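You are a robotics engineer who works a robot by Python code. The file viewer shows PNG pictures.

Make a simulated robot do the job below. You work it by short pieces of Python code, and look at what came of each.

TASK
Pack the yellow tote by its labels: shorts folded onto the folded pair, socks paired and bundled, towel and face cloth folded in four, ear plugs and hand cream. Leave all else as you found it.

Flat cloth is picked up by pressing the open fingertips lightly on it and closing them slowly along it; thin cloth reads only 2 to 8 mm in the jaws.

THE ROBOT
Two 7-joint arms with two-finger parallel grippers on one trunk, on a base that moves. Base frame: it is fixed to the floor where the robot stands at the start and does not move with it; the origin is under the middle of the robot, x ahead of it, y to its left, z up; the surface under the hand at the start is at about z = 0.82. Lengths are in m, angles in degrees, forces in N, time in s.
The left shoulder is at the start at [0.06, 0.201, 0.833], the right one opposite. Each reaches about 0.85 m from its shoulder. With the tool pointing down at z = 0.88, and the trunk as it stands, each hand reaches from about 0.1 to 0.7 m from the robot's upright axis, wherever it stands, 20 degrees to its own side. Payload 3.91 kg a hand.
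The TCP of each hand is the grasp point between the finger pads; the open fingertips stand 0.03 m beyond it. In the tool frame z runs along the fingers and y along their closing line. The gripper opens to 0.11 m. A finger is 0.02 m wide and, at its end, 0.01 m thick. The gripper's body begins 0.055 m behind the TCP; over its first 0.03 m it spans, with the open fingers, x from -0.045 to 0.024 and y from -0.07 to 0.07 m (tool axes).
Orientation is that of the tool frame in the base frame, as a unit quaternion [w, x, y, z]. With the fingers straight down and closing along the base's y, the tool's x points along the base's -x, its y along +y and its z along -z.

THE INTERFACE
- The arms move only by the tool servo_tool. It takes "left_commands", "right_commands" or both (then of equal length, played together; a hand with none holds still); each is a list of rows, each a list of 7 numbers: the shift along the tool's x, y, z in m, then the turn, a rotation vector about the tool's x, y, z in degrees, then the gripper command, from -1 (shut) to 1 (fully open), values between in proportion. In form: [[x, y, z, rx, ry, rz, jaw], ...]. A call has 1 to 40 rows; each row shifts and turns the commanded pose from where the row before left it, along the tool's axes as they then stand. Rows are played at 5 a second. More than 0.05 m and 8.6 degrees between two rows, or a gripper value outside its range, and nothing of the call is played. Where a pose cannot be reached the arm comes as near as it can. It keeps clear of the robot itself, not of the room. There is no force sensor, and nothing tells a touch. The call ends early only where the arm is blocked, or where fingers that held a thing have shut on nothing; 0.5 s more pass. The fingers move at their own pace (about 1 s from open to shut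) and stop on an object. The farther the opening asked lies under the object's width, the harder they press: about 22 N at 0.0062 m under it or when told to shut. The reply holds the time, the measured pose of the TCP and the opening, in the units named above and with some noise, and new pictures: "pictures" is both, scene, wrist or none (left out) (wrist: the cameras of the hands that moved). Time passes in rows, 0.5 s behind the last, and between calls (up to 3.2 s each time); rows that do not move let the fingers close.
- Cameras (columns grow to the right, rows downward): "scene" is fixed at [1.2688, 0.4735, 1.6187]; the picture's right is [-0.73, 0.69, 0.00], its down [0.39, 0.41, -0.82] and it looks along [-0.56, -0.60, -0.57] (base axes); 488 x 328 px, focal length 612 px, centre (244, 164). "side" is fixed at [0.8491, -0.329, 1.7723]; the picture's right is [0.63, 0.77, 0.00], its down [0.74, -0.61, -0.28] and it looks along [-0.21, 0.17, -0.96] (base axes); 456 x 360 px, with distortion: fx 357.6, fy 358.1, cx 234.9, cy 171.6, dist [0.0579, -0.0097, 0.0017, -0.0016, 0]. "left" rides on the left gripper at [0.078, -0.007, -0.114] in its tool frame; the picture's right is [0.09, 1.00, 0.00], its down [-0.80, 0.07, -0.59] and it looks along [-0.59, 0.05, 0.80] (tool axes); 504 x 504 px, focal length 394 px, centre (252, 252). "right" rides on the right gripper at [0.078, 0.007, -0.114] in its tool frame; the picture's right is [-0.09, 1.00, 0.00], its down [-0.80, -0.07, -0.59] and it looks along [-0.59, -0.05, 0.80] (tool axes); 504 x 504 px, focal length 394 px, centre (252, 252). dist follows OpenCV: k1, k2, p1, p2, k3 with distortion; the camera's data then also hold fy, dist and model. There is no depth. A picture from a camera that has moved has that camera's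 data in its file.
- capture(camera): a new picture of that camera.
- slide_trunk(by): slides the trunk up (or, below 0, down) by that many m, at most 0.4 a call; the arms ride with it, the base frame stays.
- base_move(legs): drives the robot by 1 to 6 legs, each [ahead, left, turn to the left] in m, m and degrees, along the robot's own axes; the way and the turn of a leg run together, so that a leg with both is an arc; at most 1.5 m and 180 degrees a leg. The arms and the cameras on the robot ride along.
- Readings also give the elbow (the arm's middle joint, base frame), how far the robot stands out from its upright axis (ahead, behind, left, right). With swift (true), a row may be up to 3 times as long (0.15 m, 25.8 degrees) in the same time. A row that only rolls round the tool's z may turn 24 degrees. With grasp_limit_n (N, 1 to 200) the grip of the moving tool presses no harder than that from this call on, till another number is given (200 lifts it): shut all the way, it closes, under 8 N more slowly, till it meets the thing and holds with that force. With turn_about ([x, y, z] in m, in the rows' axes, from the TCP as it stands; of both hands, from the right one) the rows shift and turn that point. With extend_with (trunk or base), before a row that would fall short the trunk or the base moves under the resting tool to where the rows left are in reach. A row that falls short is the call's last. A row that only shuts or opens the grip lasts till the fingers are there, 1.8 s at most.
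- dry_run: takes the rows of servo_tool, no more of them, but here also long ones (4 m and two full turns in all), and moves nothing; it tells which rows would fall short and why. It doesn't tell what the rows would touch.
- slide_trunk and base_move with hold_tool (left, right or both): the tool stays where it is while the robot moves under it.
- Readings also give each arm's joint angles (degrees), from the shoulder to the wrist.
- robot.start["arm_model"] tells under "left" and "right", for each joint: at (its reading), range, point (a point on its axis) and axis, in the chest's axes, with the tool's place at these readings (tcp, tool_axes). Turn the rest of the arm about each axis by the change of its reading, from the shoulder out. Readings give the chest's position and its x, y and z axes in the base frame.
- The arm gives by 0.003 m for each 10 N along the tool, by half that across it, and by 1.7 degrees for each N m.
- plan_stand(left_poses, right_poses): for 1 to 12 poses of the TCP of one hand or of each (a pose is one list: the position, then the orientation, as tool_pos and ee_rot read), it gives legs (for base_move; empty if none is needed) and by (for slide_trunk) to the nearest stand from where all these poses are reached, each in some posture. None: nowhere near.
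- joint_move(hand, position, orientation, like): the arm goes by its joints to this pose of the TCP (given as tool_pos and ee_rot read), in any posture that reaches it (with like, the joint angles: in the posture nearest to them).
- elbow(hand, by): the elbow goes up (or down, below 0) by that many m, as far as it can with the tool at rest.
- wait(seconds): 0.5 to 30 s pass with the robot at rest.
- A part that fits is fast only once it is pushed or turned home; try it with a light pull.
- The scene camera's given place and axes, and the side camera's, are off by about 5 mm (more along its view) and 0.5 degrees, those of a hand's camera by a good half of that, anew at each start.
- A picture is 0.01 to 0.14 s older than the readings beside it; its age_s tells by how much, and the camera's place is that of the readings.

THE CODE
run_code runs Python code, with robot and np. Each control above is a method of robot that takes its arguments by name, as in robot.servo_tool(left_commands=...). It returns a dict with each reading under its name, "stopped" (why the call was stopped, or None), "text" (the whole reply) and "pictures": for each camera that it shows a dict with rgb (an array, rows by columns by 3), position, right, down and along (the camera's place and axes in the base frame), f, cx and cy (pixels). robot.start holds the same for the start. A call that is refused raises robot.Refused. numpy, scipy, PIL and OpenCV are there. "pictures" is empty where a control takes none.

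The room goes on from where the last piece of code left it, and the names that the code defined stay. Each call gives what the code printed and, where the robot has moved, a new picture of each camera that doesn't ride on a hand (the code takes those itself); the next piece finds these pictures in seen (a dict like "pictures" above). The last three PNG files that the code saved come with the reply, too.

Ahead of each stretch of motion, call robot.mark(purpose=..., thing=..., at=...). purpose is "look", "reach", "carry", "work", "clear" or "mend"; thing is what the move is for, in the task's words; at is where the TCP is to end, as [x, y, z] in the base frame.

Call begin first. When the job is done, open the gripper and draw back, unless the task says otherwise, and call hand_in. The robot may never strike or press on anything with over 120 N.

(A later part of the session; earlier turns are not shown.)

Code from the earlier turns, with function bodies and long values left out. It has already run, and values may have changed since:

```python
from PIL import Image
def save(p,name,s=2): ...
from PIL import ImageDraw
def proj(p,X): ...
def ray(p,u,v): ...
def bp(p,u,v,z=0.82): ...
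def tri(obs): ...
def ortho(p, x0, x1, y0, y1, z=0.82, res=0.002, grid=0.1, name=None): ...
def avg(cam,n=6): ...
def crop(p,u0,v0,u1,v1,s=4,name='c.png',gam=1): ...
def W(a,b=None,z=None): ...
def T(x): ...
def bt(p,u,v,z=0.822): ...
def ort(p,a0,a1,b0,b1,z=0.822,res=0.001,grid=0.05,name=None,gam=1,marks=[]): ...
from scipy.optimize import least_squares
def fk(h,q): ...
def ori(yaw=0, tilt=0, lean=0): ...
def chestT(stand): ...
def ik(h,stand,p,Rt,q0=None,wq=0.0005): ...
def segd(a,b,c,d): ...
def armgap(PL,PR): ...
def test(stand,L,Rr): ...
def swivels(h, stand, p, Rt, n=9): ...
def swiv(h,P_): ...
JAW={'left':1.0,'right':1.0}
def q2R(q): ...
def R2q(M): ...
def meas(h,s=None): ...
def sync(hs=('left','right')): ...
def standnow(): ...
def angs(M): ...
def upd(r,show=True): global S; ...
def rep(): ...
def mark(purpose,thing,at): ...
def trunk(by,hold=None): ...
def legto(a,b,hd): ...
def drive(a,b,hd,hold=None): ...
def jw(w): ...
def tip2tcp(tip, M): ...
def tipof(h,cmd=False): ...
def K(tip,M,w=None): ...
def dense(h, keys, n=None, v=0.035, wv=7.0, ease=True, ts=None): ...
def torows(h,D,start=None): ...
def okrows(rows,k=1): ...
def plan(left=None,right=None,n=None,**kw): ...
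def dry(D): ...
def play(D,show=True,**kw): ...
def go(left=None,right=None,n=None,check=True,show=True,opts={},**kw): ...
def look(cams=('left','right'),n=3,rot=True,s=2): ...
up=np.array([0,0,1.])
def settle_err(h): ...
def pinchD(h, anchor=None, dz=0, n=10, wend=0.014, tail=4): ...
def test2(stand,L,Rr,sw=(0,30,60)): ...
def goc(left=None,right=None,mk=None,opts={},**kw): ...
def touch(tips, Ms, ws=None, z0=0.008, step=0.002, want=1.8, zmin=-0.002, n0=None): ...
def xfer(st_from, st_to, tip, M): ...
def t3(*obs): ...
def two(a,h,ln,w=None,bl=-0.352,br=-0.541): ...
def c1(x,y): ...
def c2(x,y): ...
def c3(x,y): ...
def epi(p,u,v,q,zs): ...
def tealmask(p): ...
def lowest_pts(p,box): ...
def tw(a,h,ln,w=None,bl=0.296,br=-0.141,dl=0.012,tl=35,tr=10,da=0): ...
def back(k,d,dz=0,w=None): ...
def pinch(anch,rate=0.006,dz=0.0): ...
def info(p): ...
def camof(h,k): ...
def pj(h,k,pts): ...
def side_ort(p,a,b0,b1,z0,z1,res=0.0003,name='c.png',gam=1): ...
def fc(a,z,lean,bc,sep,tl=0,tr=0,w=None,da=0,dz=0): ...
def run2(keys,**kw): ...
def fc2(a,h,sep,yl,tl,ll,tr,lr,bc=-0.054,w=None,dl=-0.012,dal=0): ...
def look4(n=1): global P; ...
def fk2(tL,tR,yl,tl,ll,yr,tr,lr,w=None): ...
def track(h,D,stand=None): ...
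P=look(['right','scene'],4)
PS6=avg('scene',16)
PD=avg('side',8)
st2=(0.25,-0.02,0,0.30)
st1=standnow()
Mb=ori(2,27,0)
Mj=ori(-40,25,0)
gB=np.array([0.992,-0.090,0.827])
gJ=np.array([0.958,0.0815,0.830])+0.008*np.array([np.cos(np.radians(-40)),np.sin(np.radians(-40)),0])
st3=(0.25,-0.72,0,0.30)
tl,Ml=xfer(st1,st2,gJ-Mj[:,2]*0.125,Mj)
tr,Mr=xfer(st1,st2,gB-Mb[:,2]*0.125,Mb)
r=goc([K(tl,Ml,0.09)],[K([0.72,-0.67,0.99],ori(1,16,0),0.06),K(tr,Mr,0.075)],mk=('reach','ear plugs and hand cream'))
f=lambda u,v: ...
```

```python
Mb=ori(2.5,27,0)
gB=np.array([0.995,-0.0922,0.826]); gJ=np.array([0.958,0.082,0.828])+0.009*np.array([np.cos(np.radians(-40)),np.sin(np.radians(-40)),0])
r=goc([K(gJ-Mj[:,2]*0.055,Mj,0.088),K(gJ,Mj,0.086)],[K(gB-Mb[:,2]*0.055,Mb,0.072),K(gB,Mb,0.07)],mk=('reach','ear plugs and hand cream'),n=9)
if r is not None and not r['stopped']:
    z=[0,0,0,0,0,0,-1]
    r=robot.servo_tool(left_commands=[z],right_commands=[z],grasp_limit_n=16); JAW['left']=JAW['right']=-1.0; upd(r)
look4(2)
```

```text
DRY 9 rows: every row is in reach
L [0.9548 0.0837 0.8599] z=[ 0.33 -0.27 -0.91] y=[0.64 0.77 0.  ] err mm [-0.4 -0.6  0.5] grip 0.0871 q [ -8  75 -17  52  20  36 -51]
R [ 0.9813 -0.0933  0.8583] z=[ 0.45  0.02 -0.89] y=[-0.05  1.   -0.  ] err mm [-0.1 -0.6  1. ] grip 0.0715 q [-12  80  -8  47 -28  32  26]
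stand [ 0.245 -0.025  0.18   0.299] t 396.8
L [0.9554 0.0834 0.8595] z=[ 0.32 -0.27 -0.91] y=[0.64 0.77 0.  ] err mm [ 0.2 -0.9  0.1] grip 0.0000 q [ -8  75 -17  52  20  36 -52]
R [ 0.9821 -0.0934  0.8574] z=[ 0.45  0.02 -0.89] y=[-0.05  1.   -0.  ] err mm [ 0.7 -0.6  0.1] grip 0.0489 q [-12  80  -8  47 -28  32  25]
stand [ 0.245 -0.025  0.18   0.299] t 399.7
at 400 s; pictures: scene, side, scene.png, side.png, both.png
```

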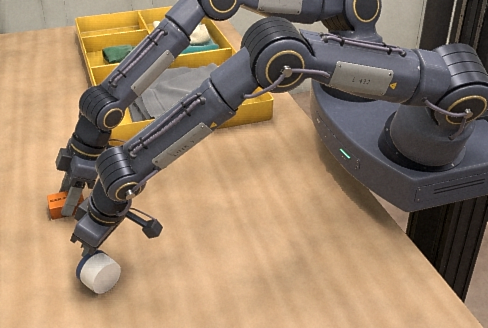

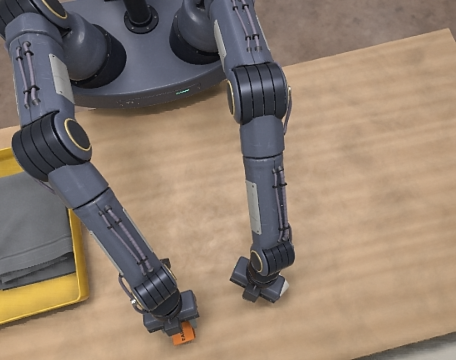

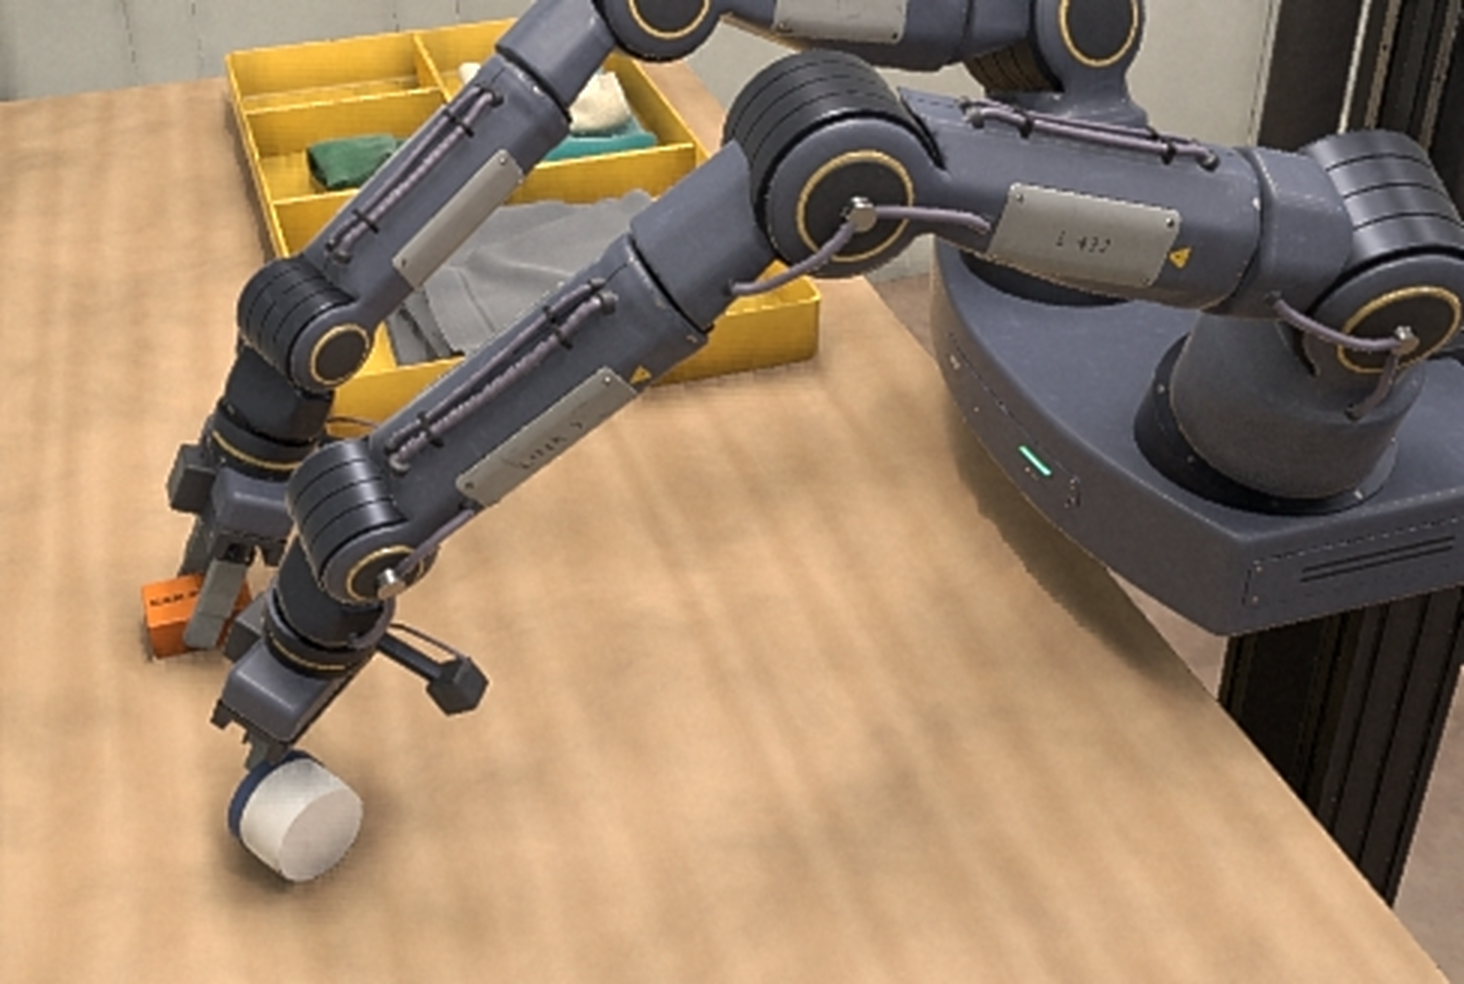

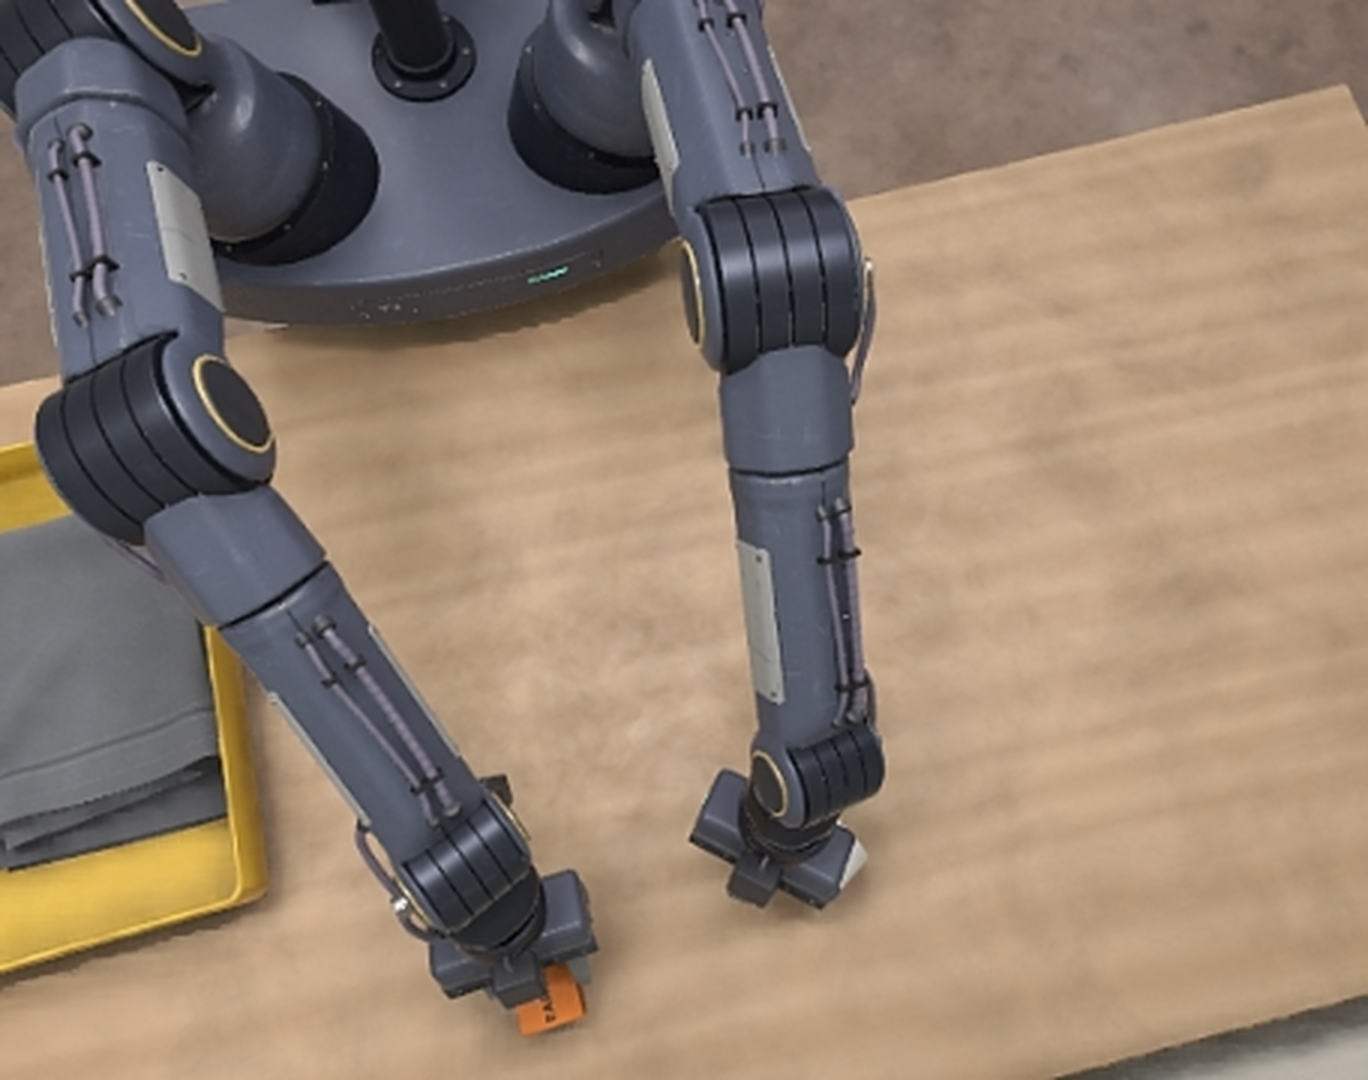

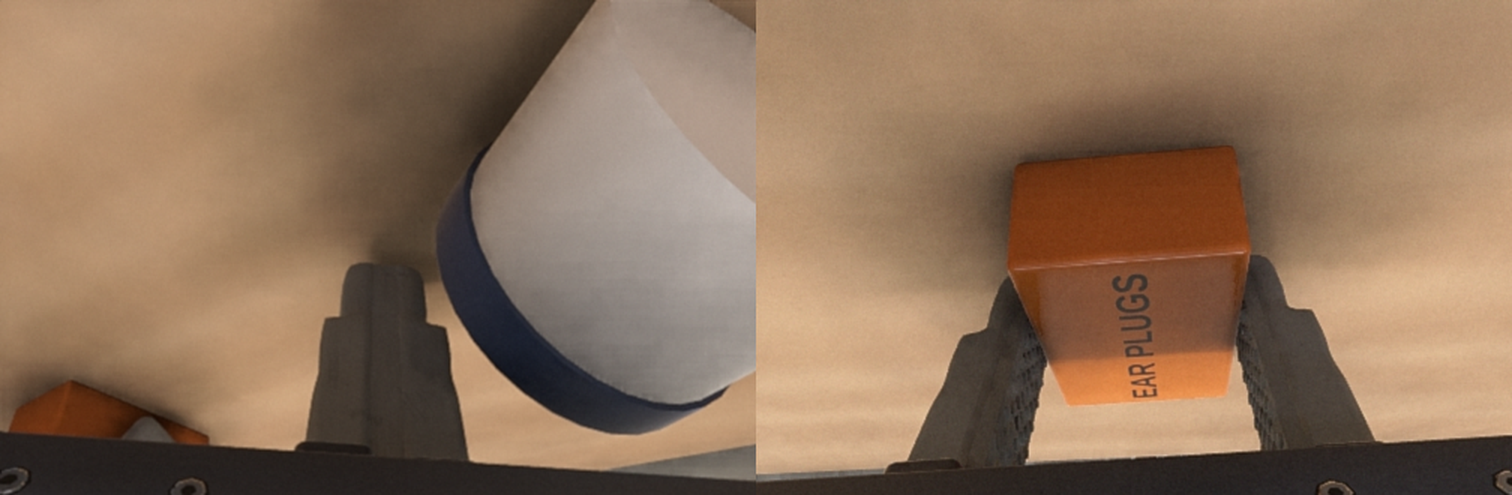

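```python
A1={c:robot.capture(camera=c) for c in('left','scene','side')}
for c in A1: print(c,A1[c].get('clock'))
a1={c:A1[c]['pictures'][c] for c in A1}
a2={c:robot.capture(camera=c)['pictures'][c] for c in A1}
save(np.concatenate([a1['left']['rgb'][:330],a2['left']['rgb'][:330]],1),'both.png',1.5)
crop(a2['scene'],40,200,200,328,6,'c1.png'); crop(a2['side'],200,230,340,340,7,'c2.png')
```

```text
left None
scene None
side None
at 400 s; pictures: both.png, c1.png, c2.png
```

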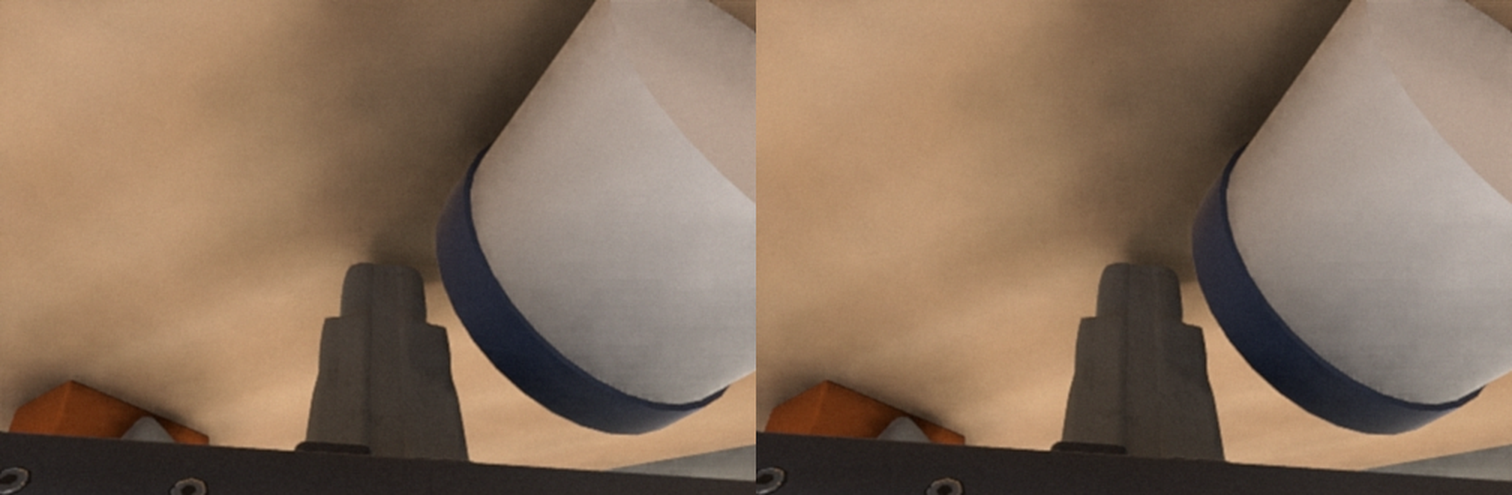

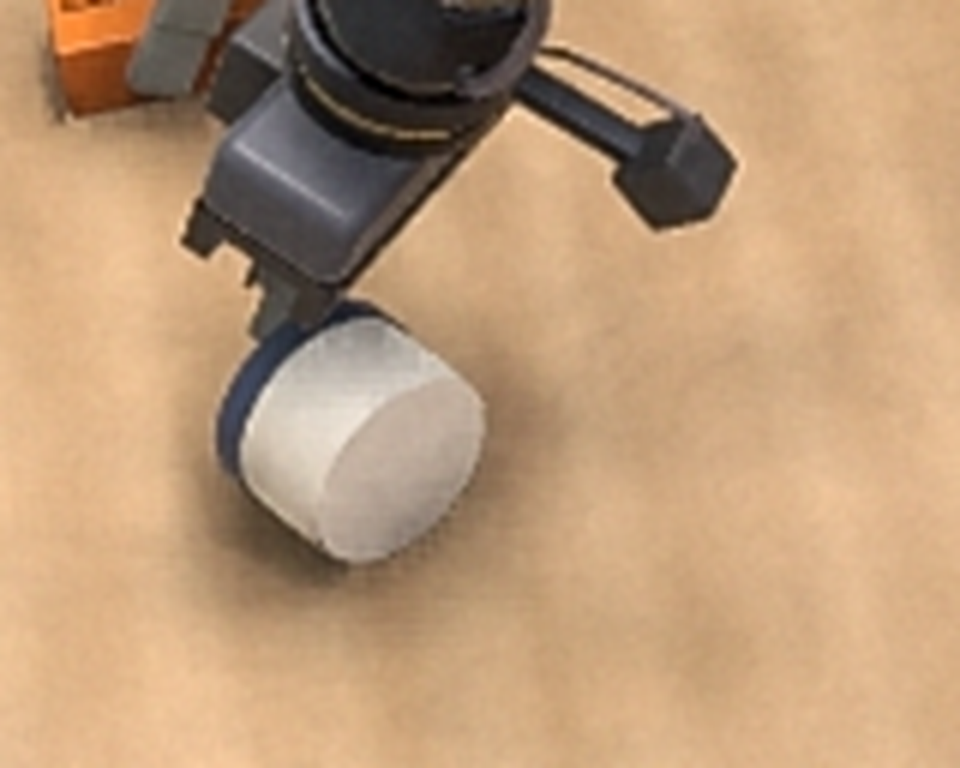

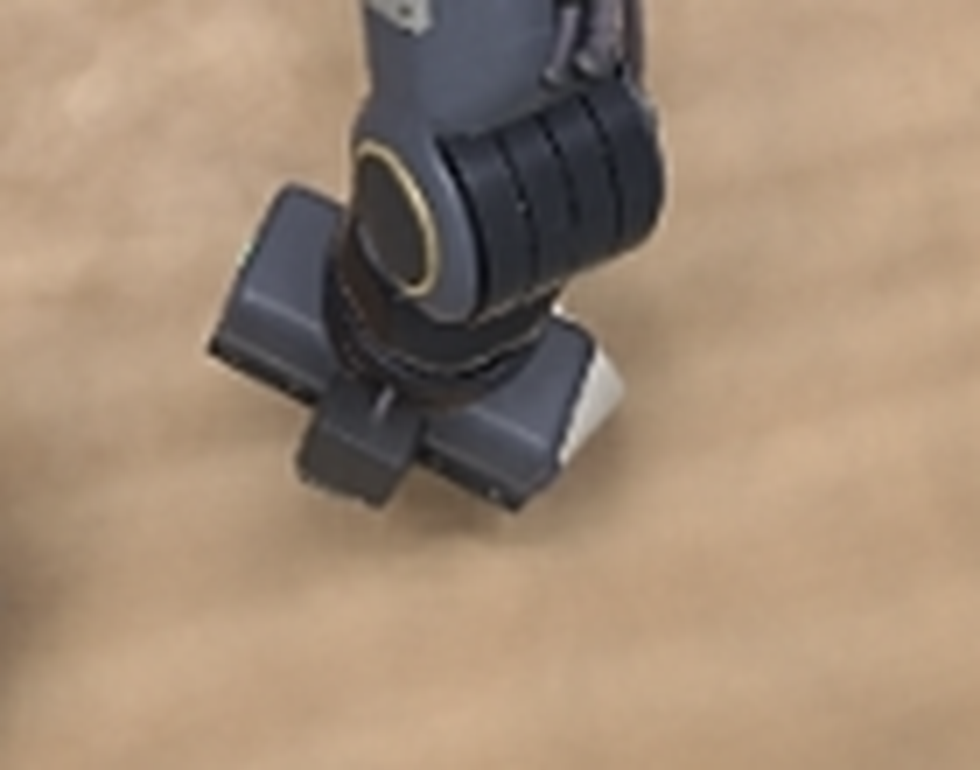

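```python
pl_,ps_=a2['left'],a2['scene']
def circ(c,u,r,n=240):
    e1=np.cross(u,[0,0,1.]); e1/=np.linalg.norm(e1); e2=np.cross(u,e1); t=np.linspace(0,2*np.pi,n)
    return c+r*(np.cos(t)[:,None]*e1+np.sin(t)[:,None]*e2)
def dcurve(uv,q):
    q=np.array(q,float); A=uv[:-1]; B=uv[1:]; d=B-A; out=[]
    for x in q:
        s=np.clip(((x-A)*d).sum(1)/(d*d).sum(1),0,1); out.append(np.linalg.norm(A+s[:,None]*d-x,axis=1).min())
    return np.array(out)
obs=[(pl_,'mid',np.array([(470,190),(480,250),(520,320),(590,385),(660,403)])/1.5),
     (pl_,'top',np.array([(437,240),(450,300),(500,375),(570,422),(635,434)])/1.5),
     (pl_,'base',np.array([(625,50),(660,110),(710,170),(755,205),(712,0),(755,33)])/1.5),
     (ps_,'base',np.array([(315,510),(330,460),(380,405),(450,378),(485,420),(455,500),(410,545),(355,562),(325,545)])/6+[40,200]),
     (ps_,'top',np.array([(218,430),(235,380),(345,300)])/6+[40,200]),
     (ps_,'mid',np.array([(242,450),(260,395),(320,335),(385,320)])/6+[40,200])]
def model(x):
    c=x[:3]; u=np.array([np.cos(x[3])*np.cos(x[4]),np.sin(x[3])*np.cos(x[4]),np.sin(x[4])]); rb,rl,H,hl=x[5:9]
    return {'base':circ(c-u*H/2,u,rb),'mid':circ(c+u*(H/2-hl),u,rb),'top':circ(c+u*H/2,u,rl)}
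def res(x):
    m=model(x); r=[]
    for p,k,q in obs:
        uv=proj(p,W(m[k]))+(x[9:11] if p is ps_ else 0); r+=list(dcurve(uv,q)*(1 if p is pl_ else 2))
    return np.r_[r,(x[6]-0.0318)*2000,(x[9:11]-[2,0.5])*0.7]
x0=np.array([0.95,0.135,0.851,np.radians(-65),0,0.03,0.032,0.046,0.012,2,0.5])
s=least_squares(res,x0,x_scale=[.01]*3+[.1,.1]+[.01]*4+[1,1]); x=s.x
print(np.round(x[:3],4),np.degrees(x[3:5]),np.round(x[5:],4),np.round(s.fun,1))
JX=x.copy(); m=model(x)
tc,M=meas('left')
for k in m:
    q=(m[k]-tc)@M; i=np.argmin(q[:,1]); print(k,'min y in tool',np.round(q[i],4),'min z tool',np.round(q[np.argmin(q[:,2])],4),'lowest',m[k][:,2].min().round(4))
```

```text
[0.9504 0.1471 0.8527] [-59.6965   2.0709] [0.0302 0.0316 0.0449 0.0097 1.6801 0.9301] [ 0.6  1.1  0.3  2.1  1.5  0.8  0.4  1.   0.1  0.3  0.3  0.9  1.5  2.2  1.1  1.   0.7  0.9  0.2  0.   0.1  0.3  0.2  0.1  0.2  0.2  0.3  0.4  0.2
  0.3  0.6  0.8 -0.4 -0.2  0.3]
base min y in tool [ 0.0726  0.0246 -0.0244] min z tool [ 0.0528  0.0491 -0.049 ] lowest 0.8217
mid min y in tool [ 0.0419  0.0128 -0.0116] min z tool [ 0.0222  0.0373 -0.0361] lowest 0.823
top min y in tool [ 0.034   0.0082 -0.0082] min z tool [ 0.0133  0.0338 -0.034 ] lowest 0.8219
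at 400 s; pictures: none, as the robot has not moved
```

```python
cJ=np.array([0.9504,0.1471,0.8515]); az=-59.7
def jarpose(c,az,tilt=-52,phi=12,ax=0.008,deep=0.018,backoff=0):
    u=np.array([np.cos(np.radians(az)),np.sin(np.radians(az)),0])
    M=ori(az,tilt,phi); tip=c+u*ax+M[:,2]*(deep-backoff)
    return (tip-M[:,2]*0.03,M)
kJ=jarpose(cJ,az); print(kJ[0],angs(kJ[1]))
for st in[(0.27,-0.17,-28,0.30),(0.28,-0.20,-25,0.30),(0.28,-0.17,-30,0.30)]:
    for bo in(0,0.06,0.10):
        k=jarpose(cJ,az,backoff=bo); s=swivels('left',st,k[0],k[1],5)
        print(st,bo,[(int(x[0]),np.round(x[1]).astype(int).tolist(),round(float(np.linalg.norm(x[2][5]-x[2][1])),3)) for x in s][:2])
# lowest finger corners when open
for w in(0.085,):
    print([np.round((kJ[0]+kJ[1]@np.array([x,s*(w/2+0.01),0.03]))[2],4) for x in(-0.01,0.01) for s in(-1,1)],
          [np.round((kJ[0]+kJ[1]@np.array([x,y,-0.055]))[2],4) for x,y in((-0.045,-0.02),(-0.024,-0.07),(-0.024,0.07))])
```

```text
[0.9579 0.1313 0.8587] z=[-0.29  0.74 -0.6 ] y=[0.84 0.49 0.21]
(0.27, -0.17, -28, 0.3) 0 [(0, [25, 78, -18, 36, -48, 85, -37], 0.619), (20, [31, 77, 2, 36, -67, 91, -33], 0.619)]
(0.27, -0.17, -28, 0.3) 0.06 [(0, [21, 79, -19, 29, -46, 93, -40], 0.629), (20, [26, 78, 2, 29, -65, 97, -37], 0.629)]
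(0.27, -0.17, -28, 0.3) 0.1 [(0, [19, 81, -19, 21, -46, 99, -43], 0.64), (20, [23, 81, 1, 21, -65, 102, -41], 0.64)]
(0.28, -0.2, -25, 0.3) 0 [(0, [24, 78, -18, 37, -49, 84, -38], 0.617), (20, [31, 77, 2, 37, -69, 89, -34], 0.617)]
(0.28, -0.2, -25, 0.3) 0.06 [(0, [20, 78, -19, 31, -47, 91, -40], 0.626), (20, [25, 77, 2, 31, -66, 95, -37], 0.626)]
(0.28, -0.2, -25, 0.3) 0.1 [(0, [18, 80, -19, 24, -46, 97, -43], 0.636), (20, [22, 79, 1, 24, -65, 100, -40], 0.636)]
(0.28, -0.17, -30, 0.3) 0 [(0, [27, 74, -18, 44, -49, 82, -34], 0.604), (20, [34, 73, 3, 44, -68, 89, -30], 0.604)]
(0.28, -0.17, -30, 0.3) 0.06 [(0, [22, 74, -19, 38, -46, 89, -36], 0.614), (20, [29, 73, 2, 38, -65, 95, -32], 0.614)]
(0.28, -0.17, -30, 0.3) 0.1 [(0, [20, 75, -19, 32, -45, 95, -38], 0.624), (20, [25, 75, 2, 32, -64, 99, -35], 0.624)]
[np.float64(0.822), np.float64(0.8439), np.float64(0.8375), np.float64(0.8593)] [np.float64(0.853), np.float64(0.8588), np.float64(0.8879)]
at 400 s; pictures: none, as the robot has not moved
```

```python
tL=tipof('left',True)
kl=[K(tL+up*0.07-Mj[:,2]*0.01,Mj,0.0),K([0.935,0.085,0.965],ori(-50,12,0),0.085)]
kr=[K(gB+up*0.06-Mb[:,2]*0.01,Mb),K([0.88,-0.16,0.95],Mb),K([0.71,-0.24,0.965],ori(0,27,0))]
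D=plan(kl,kr); r=dry(D)
if 'every row' in r['text']:
    mark('mend','hand cream',D['left'][-1][0]); r=play(D)
    if not r['stopped']:
        drive(0.28,-0.17,-30,hold='left')
look4(2)
```

```text
DRY 14 rows: every row is in reach
L [0.9303 0.0899 0.9965] z=[ 0.13 -0.16 -0.98] y=[ 0.76  0.65 -0.01] err mm [-0.7  0.1  0.1] grip 0.0845 q [-16  66 -25  46  12  64 -49]
R [ 0.6959 -0.2407  0.9963] z=[ 0.45 -0.   -0.89] y=[-0.  1. -0.] err mm [-0.5 -0.7  0. ] grip 0.0489 q [-31  26 -36 126 -39   6  34]
stand [ 0.245 -0.025  0.18   0.299] t 403.6
leg [  0.072  -0.133 -30.18 ]
L [0.9302 0.0929 0.9964] z=[ 0.13 -0.16 -0.98] y=[ 0.76  0.65 -0.  ] err mm [-0.8  3.1 -0. ] grip 0.0845 q [ 23  32 -32  82  18  52 -79]
R [ 0.5624 -0.5794  0.9962] z=[ 0.39 -0.23 -0.89] y=[ 0.5   0.87 -0.  ] err mm [0. 0. 0.] grip 0.0489 q [-31  26 -36 126 -39   6  34]
stand [  0.286  -0.169 -30.02    0.299] t 408.5
at 408 s; pictures: scene, side, scene.png, side.png, both.png
```

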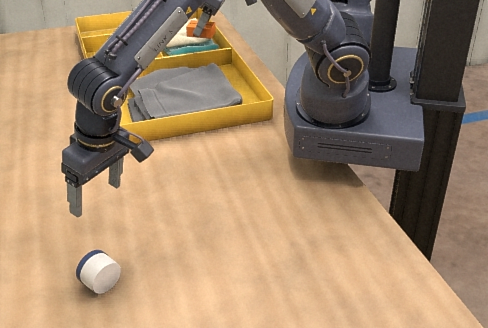

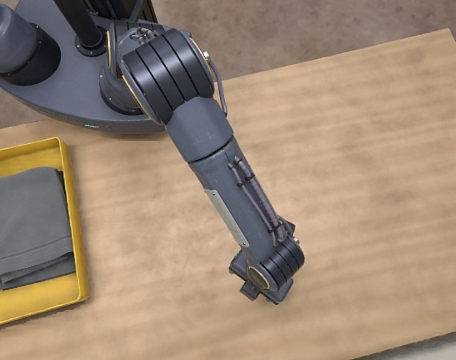

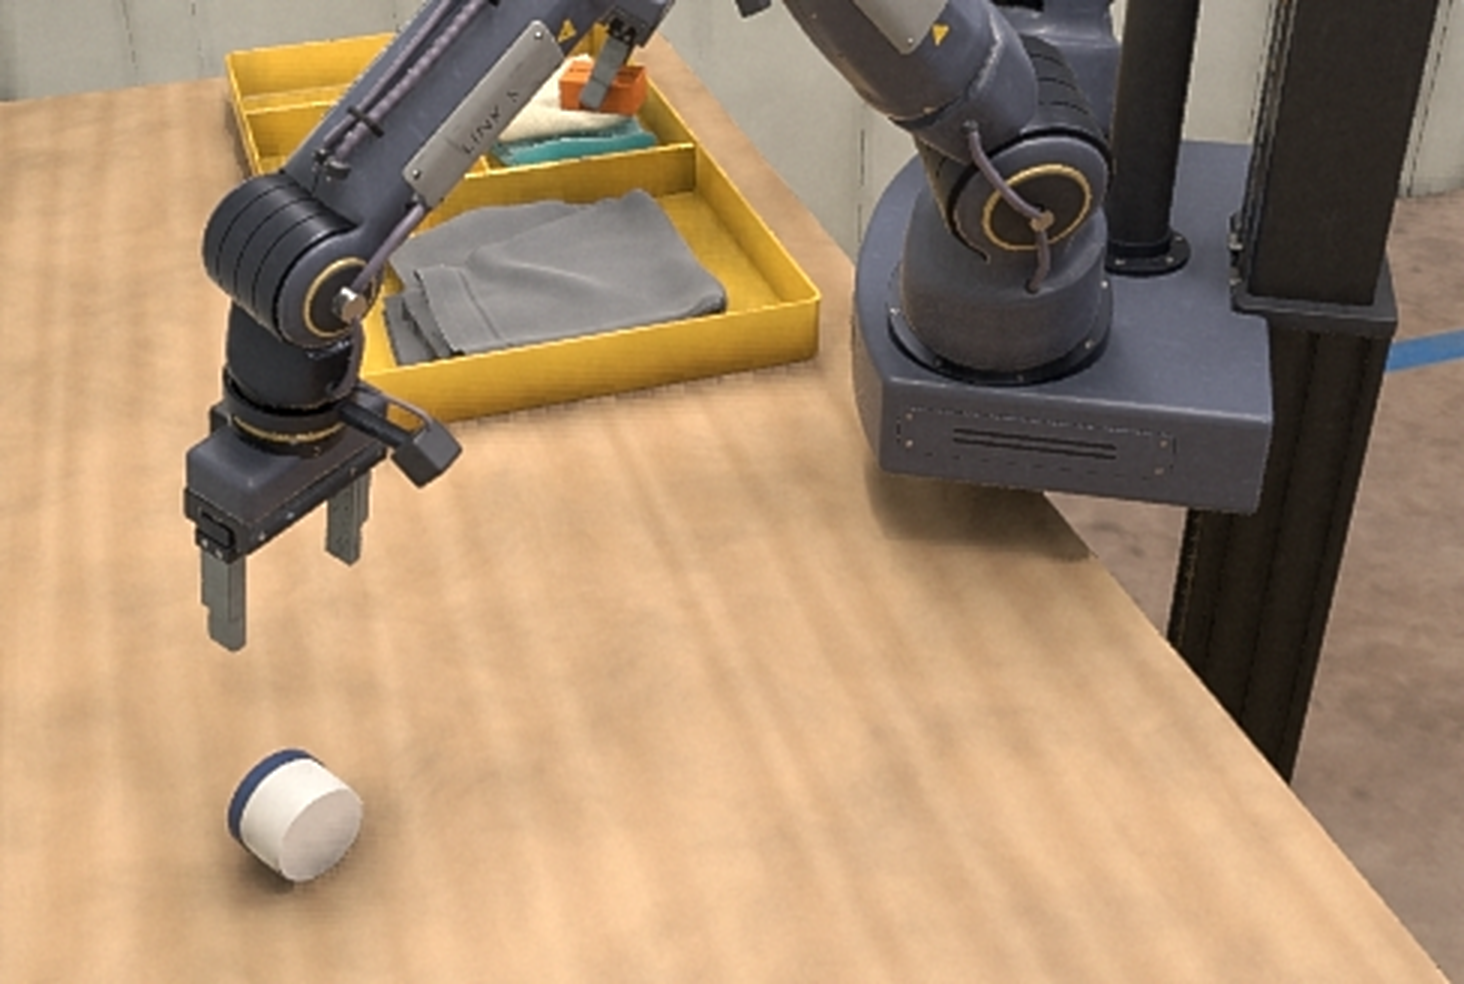

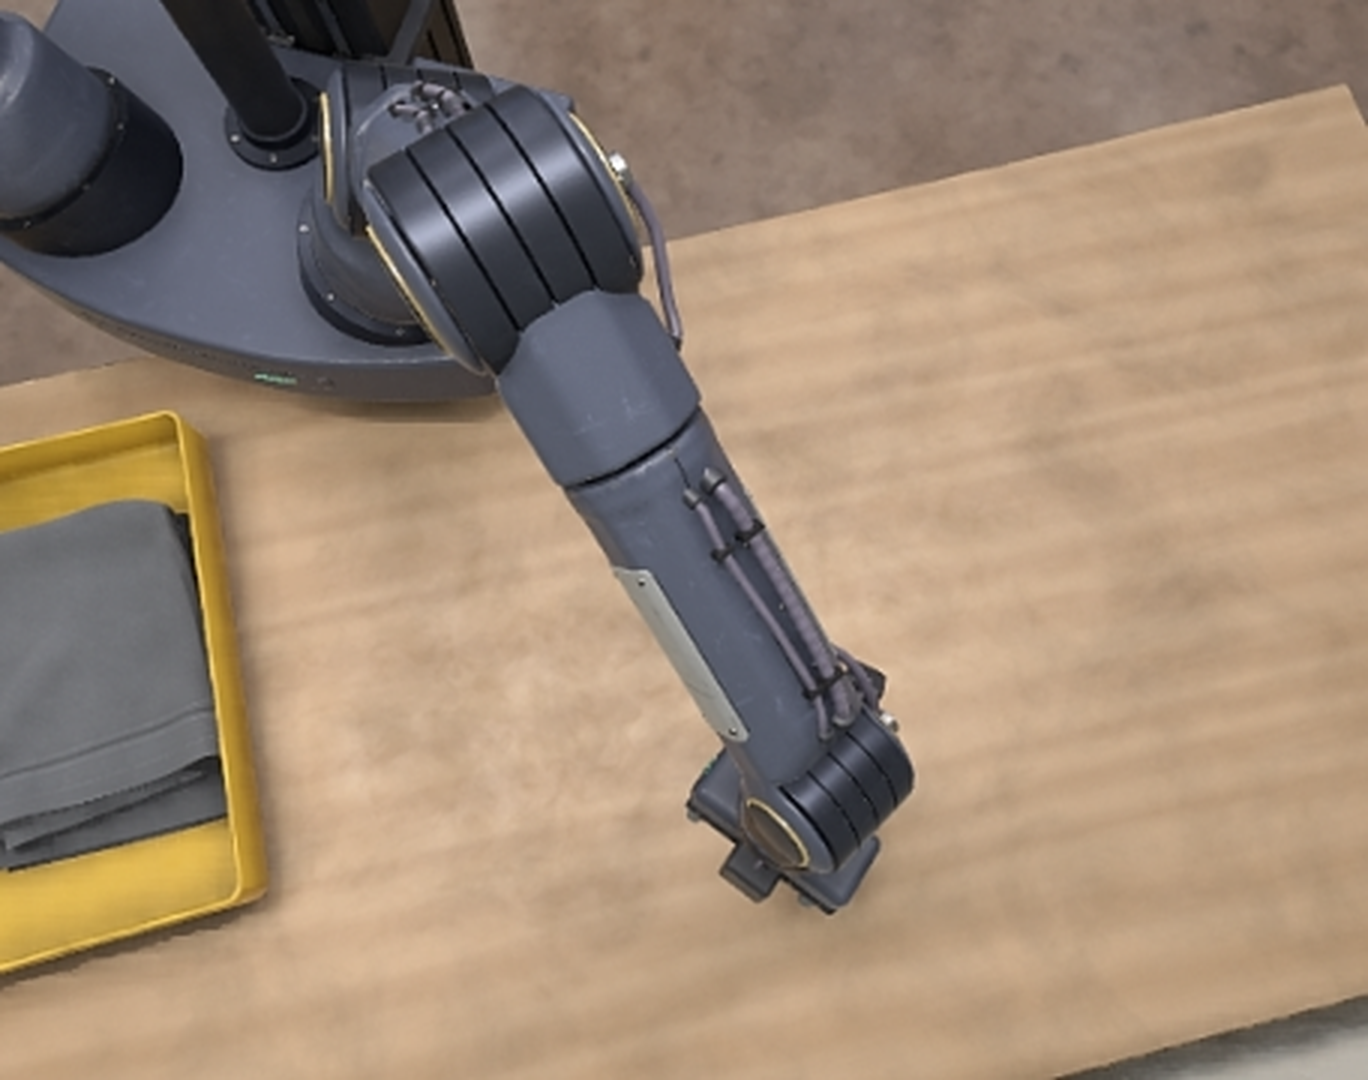

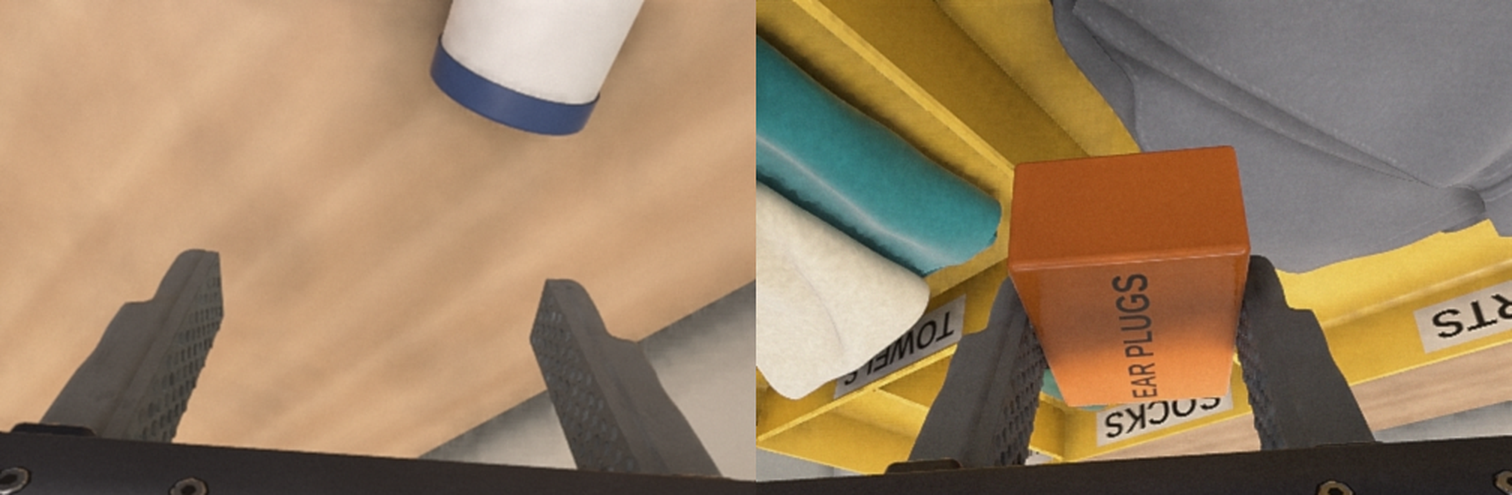

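```python
jp=lambda bo:jarpose(cJ,az,-52,6,0.008,0.017,bo)
k=jp(0.07); kmid=K([0.962,0.085,0.935],ori(-56,-25,3),0.085)
r=goc([kmid,(k[0],k[1],0.085)],None,mk=('mend','hand cream'),n=14)
P=look(['left','side','scene'],3)
m=model(JX); im=Image.fromarray(P['left']['rgb'][:330]).resize((1008,660),Image.LANCZOS); d=ImageDraw.Draw(im)
for kk in m: d.line([tuple(x) for x in proj(P['left'],W(m[kk]))*2],fill=(255,0,0))
im.save('left.png')
```

```text
DRY 14 rows: every row is in reach
L [0.9817 0.0836 0.9022] z=[-0.35  0.71 -0.61] y=[0.86 0.5  0.1 ] err mm [-1.1  2.6 -0.1] grip 0.0845 q [ 16  80 -51  34 -13  89 -52]
R [ 0.5624 -0.5798  0.996 ] z=[ 0.39 -0.23 -0.89] y=[ 0.5   0.87 -0.  ] err mm [-0.1 -0.4 -0.2] grip 0.0489 q [-31  26 -36 126 -39   6  34]
stand [  0.286  -0.169 -30.02    0.299] t 412.2
at 412 s; pictures: scene, side, side.png, scene.png, left.png
```

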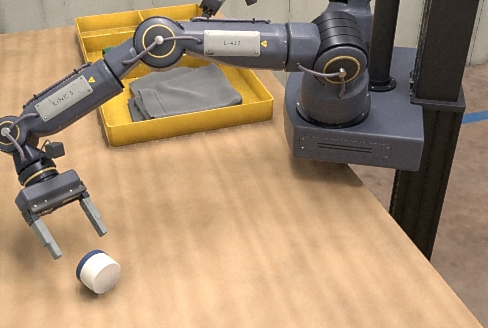

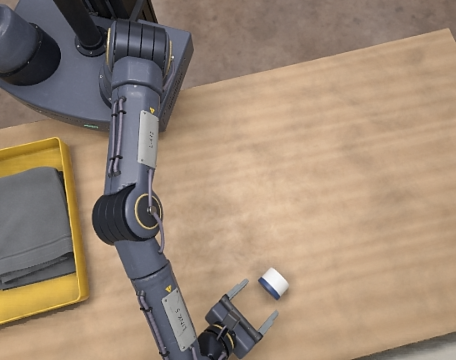

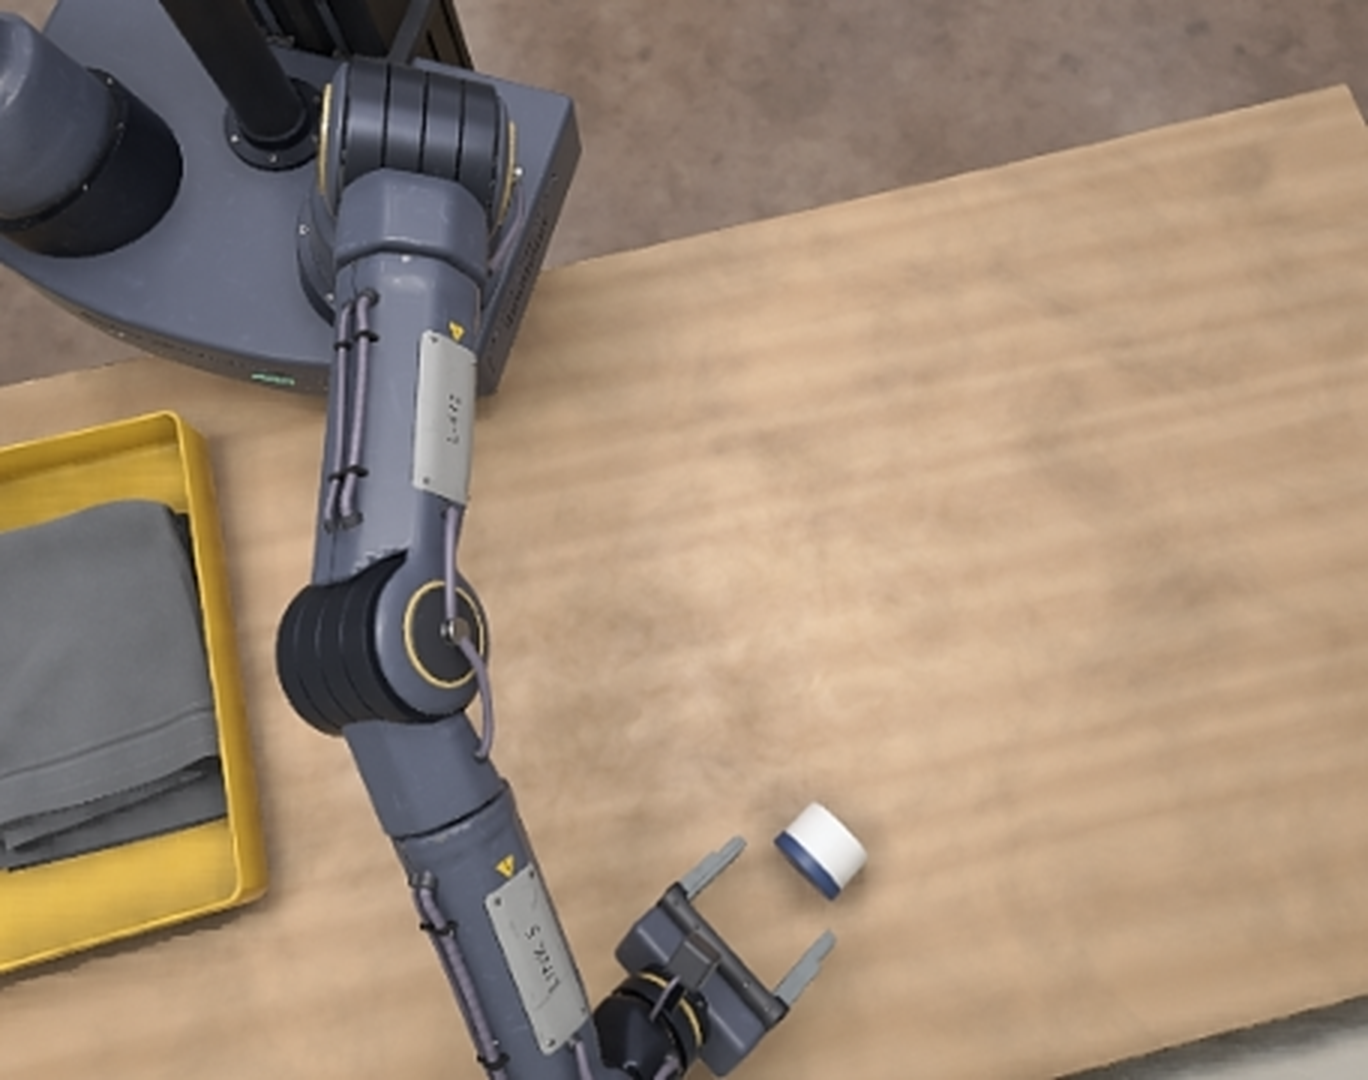

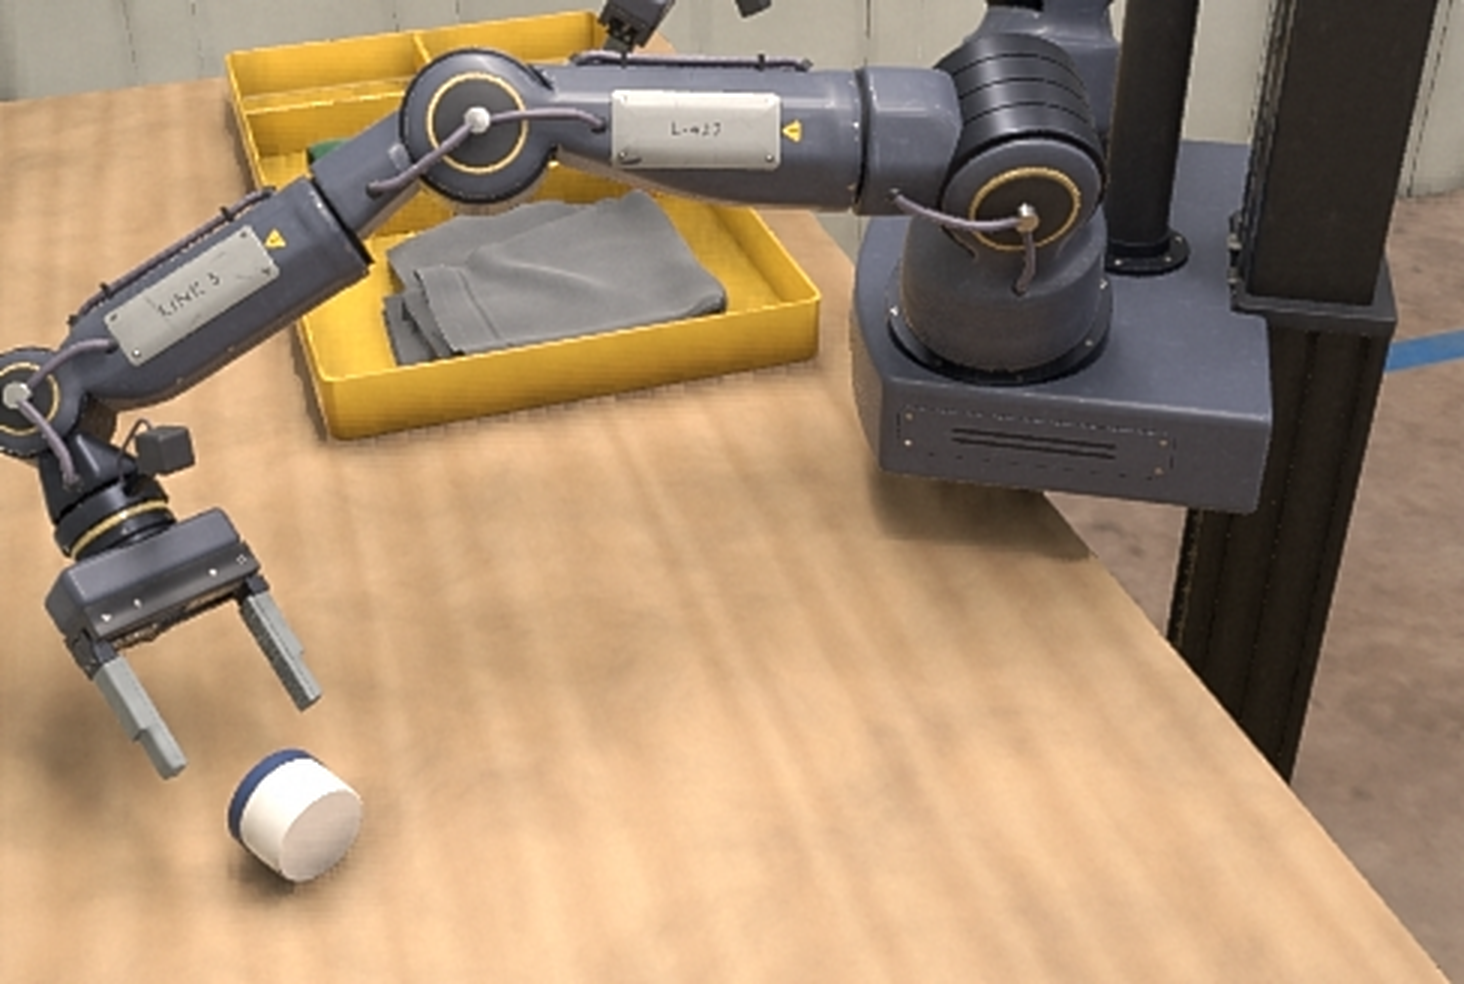

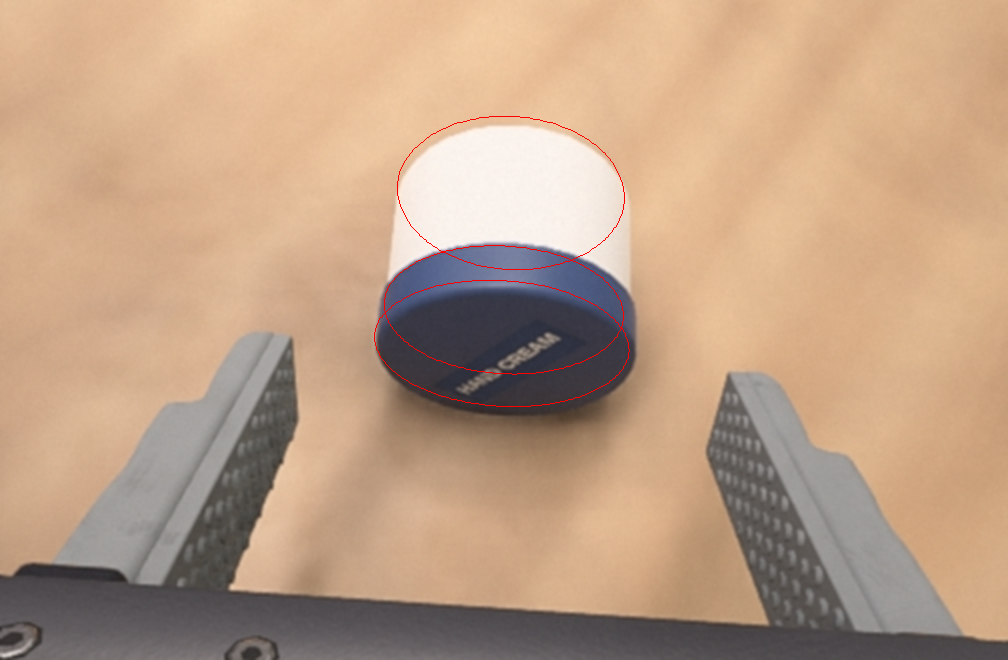

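```python
sync(['left'])
uJ=np.array([np.cos(np.radians(az)),np.sin(np.radians(az)),0]); cJ=cJ+0.002*uJ+0.001*np.array([-uJ[1],uJ[0],0])
k=jp(0.0); k2=jp(0.035)
r=goc([(k2[0],k2[1],0.083),(k[0],k[1],0.078)],None,mk=('mend','hand cream'),n=8)
P=look(['left','side','scene'],2)
crop(P['scene'],30,190,160,310,8,'c1.png')
```

```text
DRY 8 rows: every row is in reach
L [0.9606 0.1292 0.8595] z=[-0.35  0.71 -0.61] y=[0.86 0.51 0.1 ] err mm [-0.1 -0.5  0. ] grip 0.0785 q [ 18  81 -51  40 -14  80 -51]
R [ 0.5624 -0.5796  0.9961] z=[ 0.39 -0.23 -0.89] y=[ 0.5   0.87 -0.  ] err mm [-0.  -0.2 -0.1] grip 0.0489 q [-31  26 -36 126 -39   6  34]
stand [  0.286  -0.169 -30.02    0.299] t 414.1
at 414 s; pictures: scene, side, side.png, scene.png, c1.png
```

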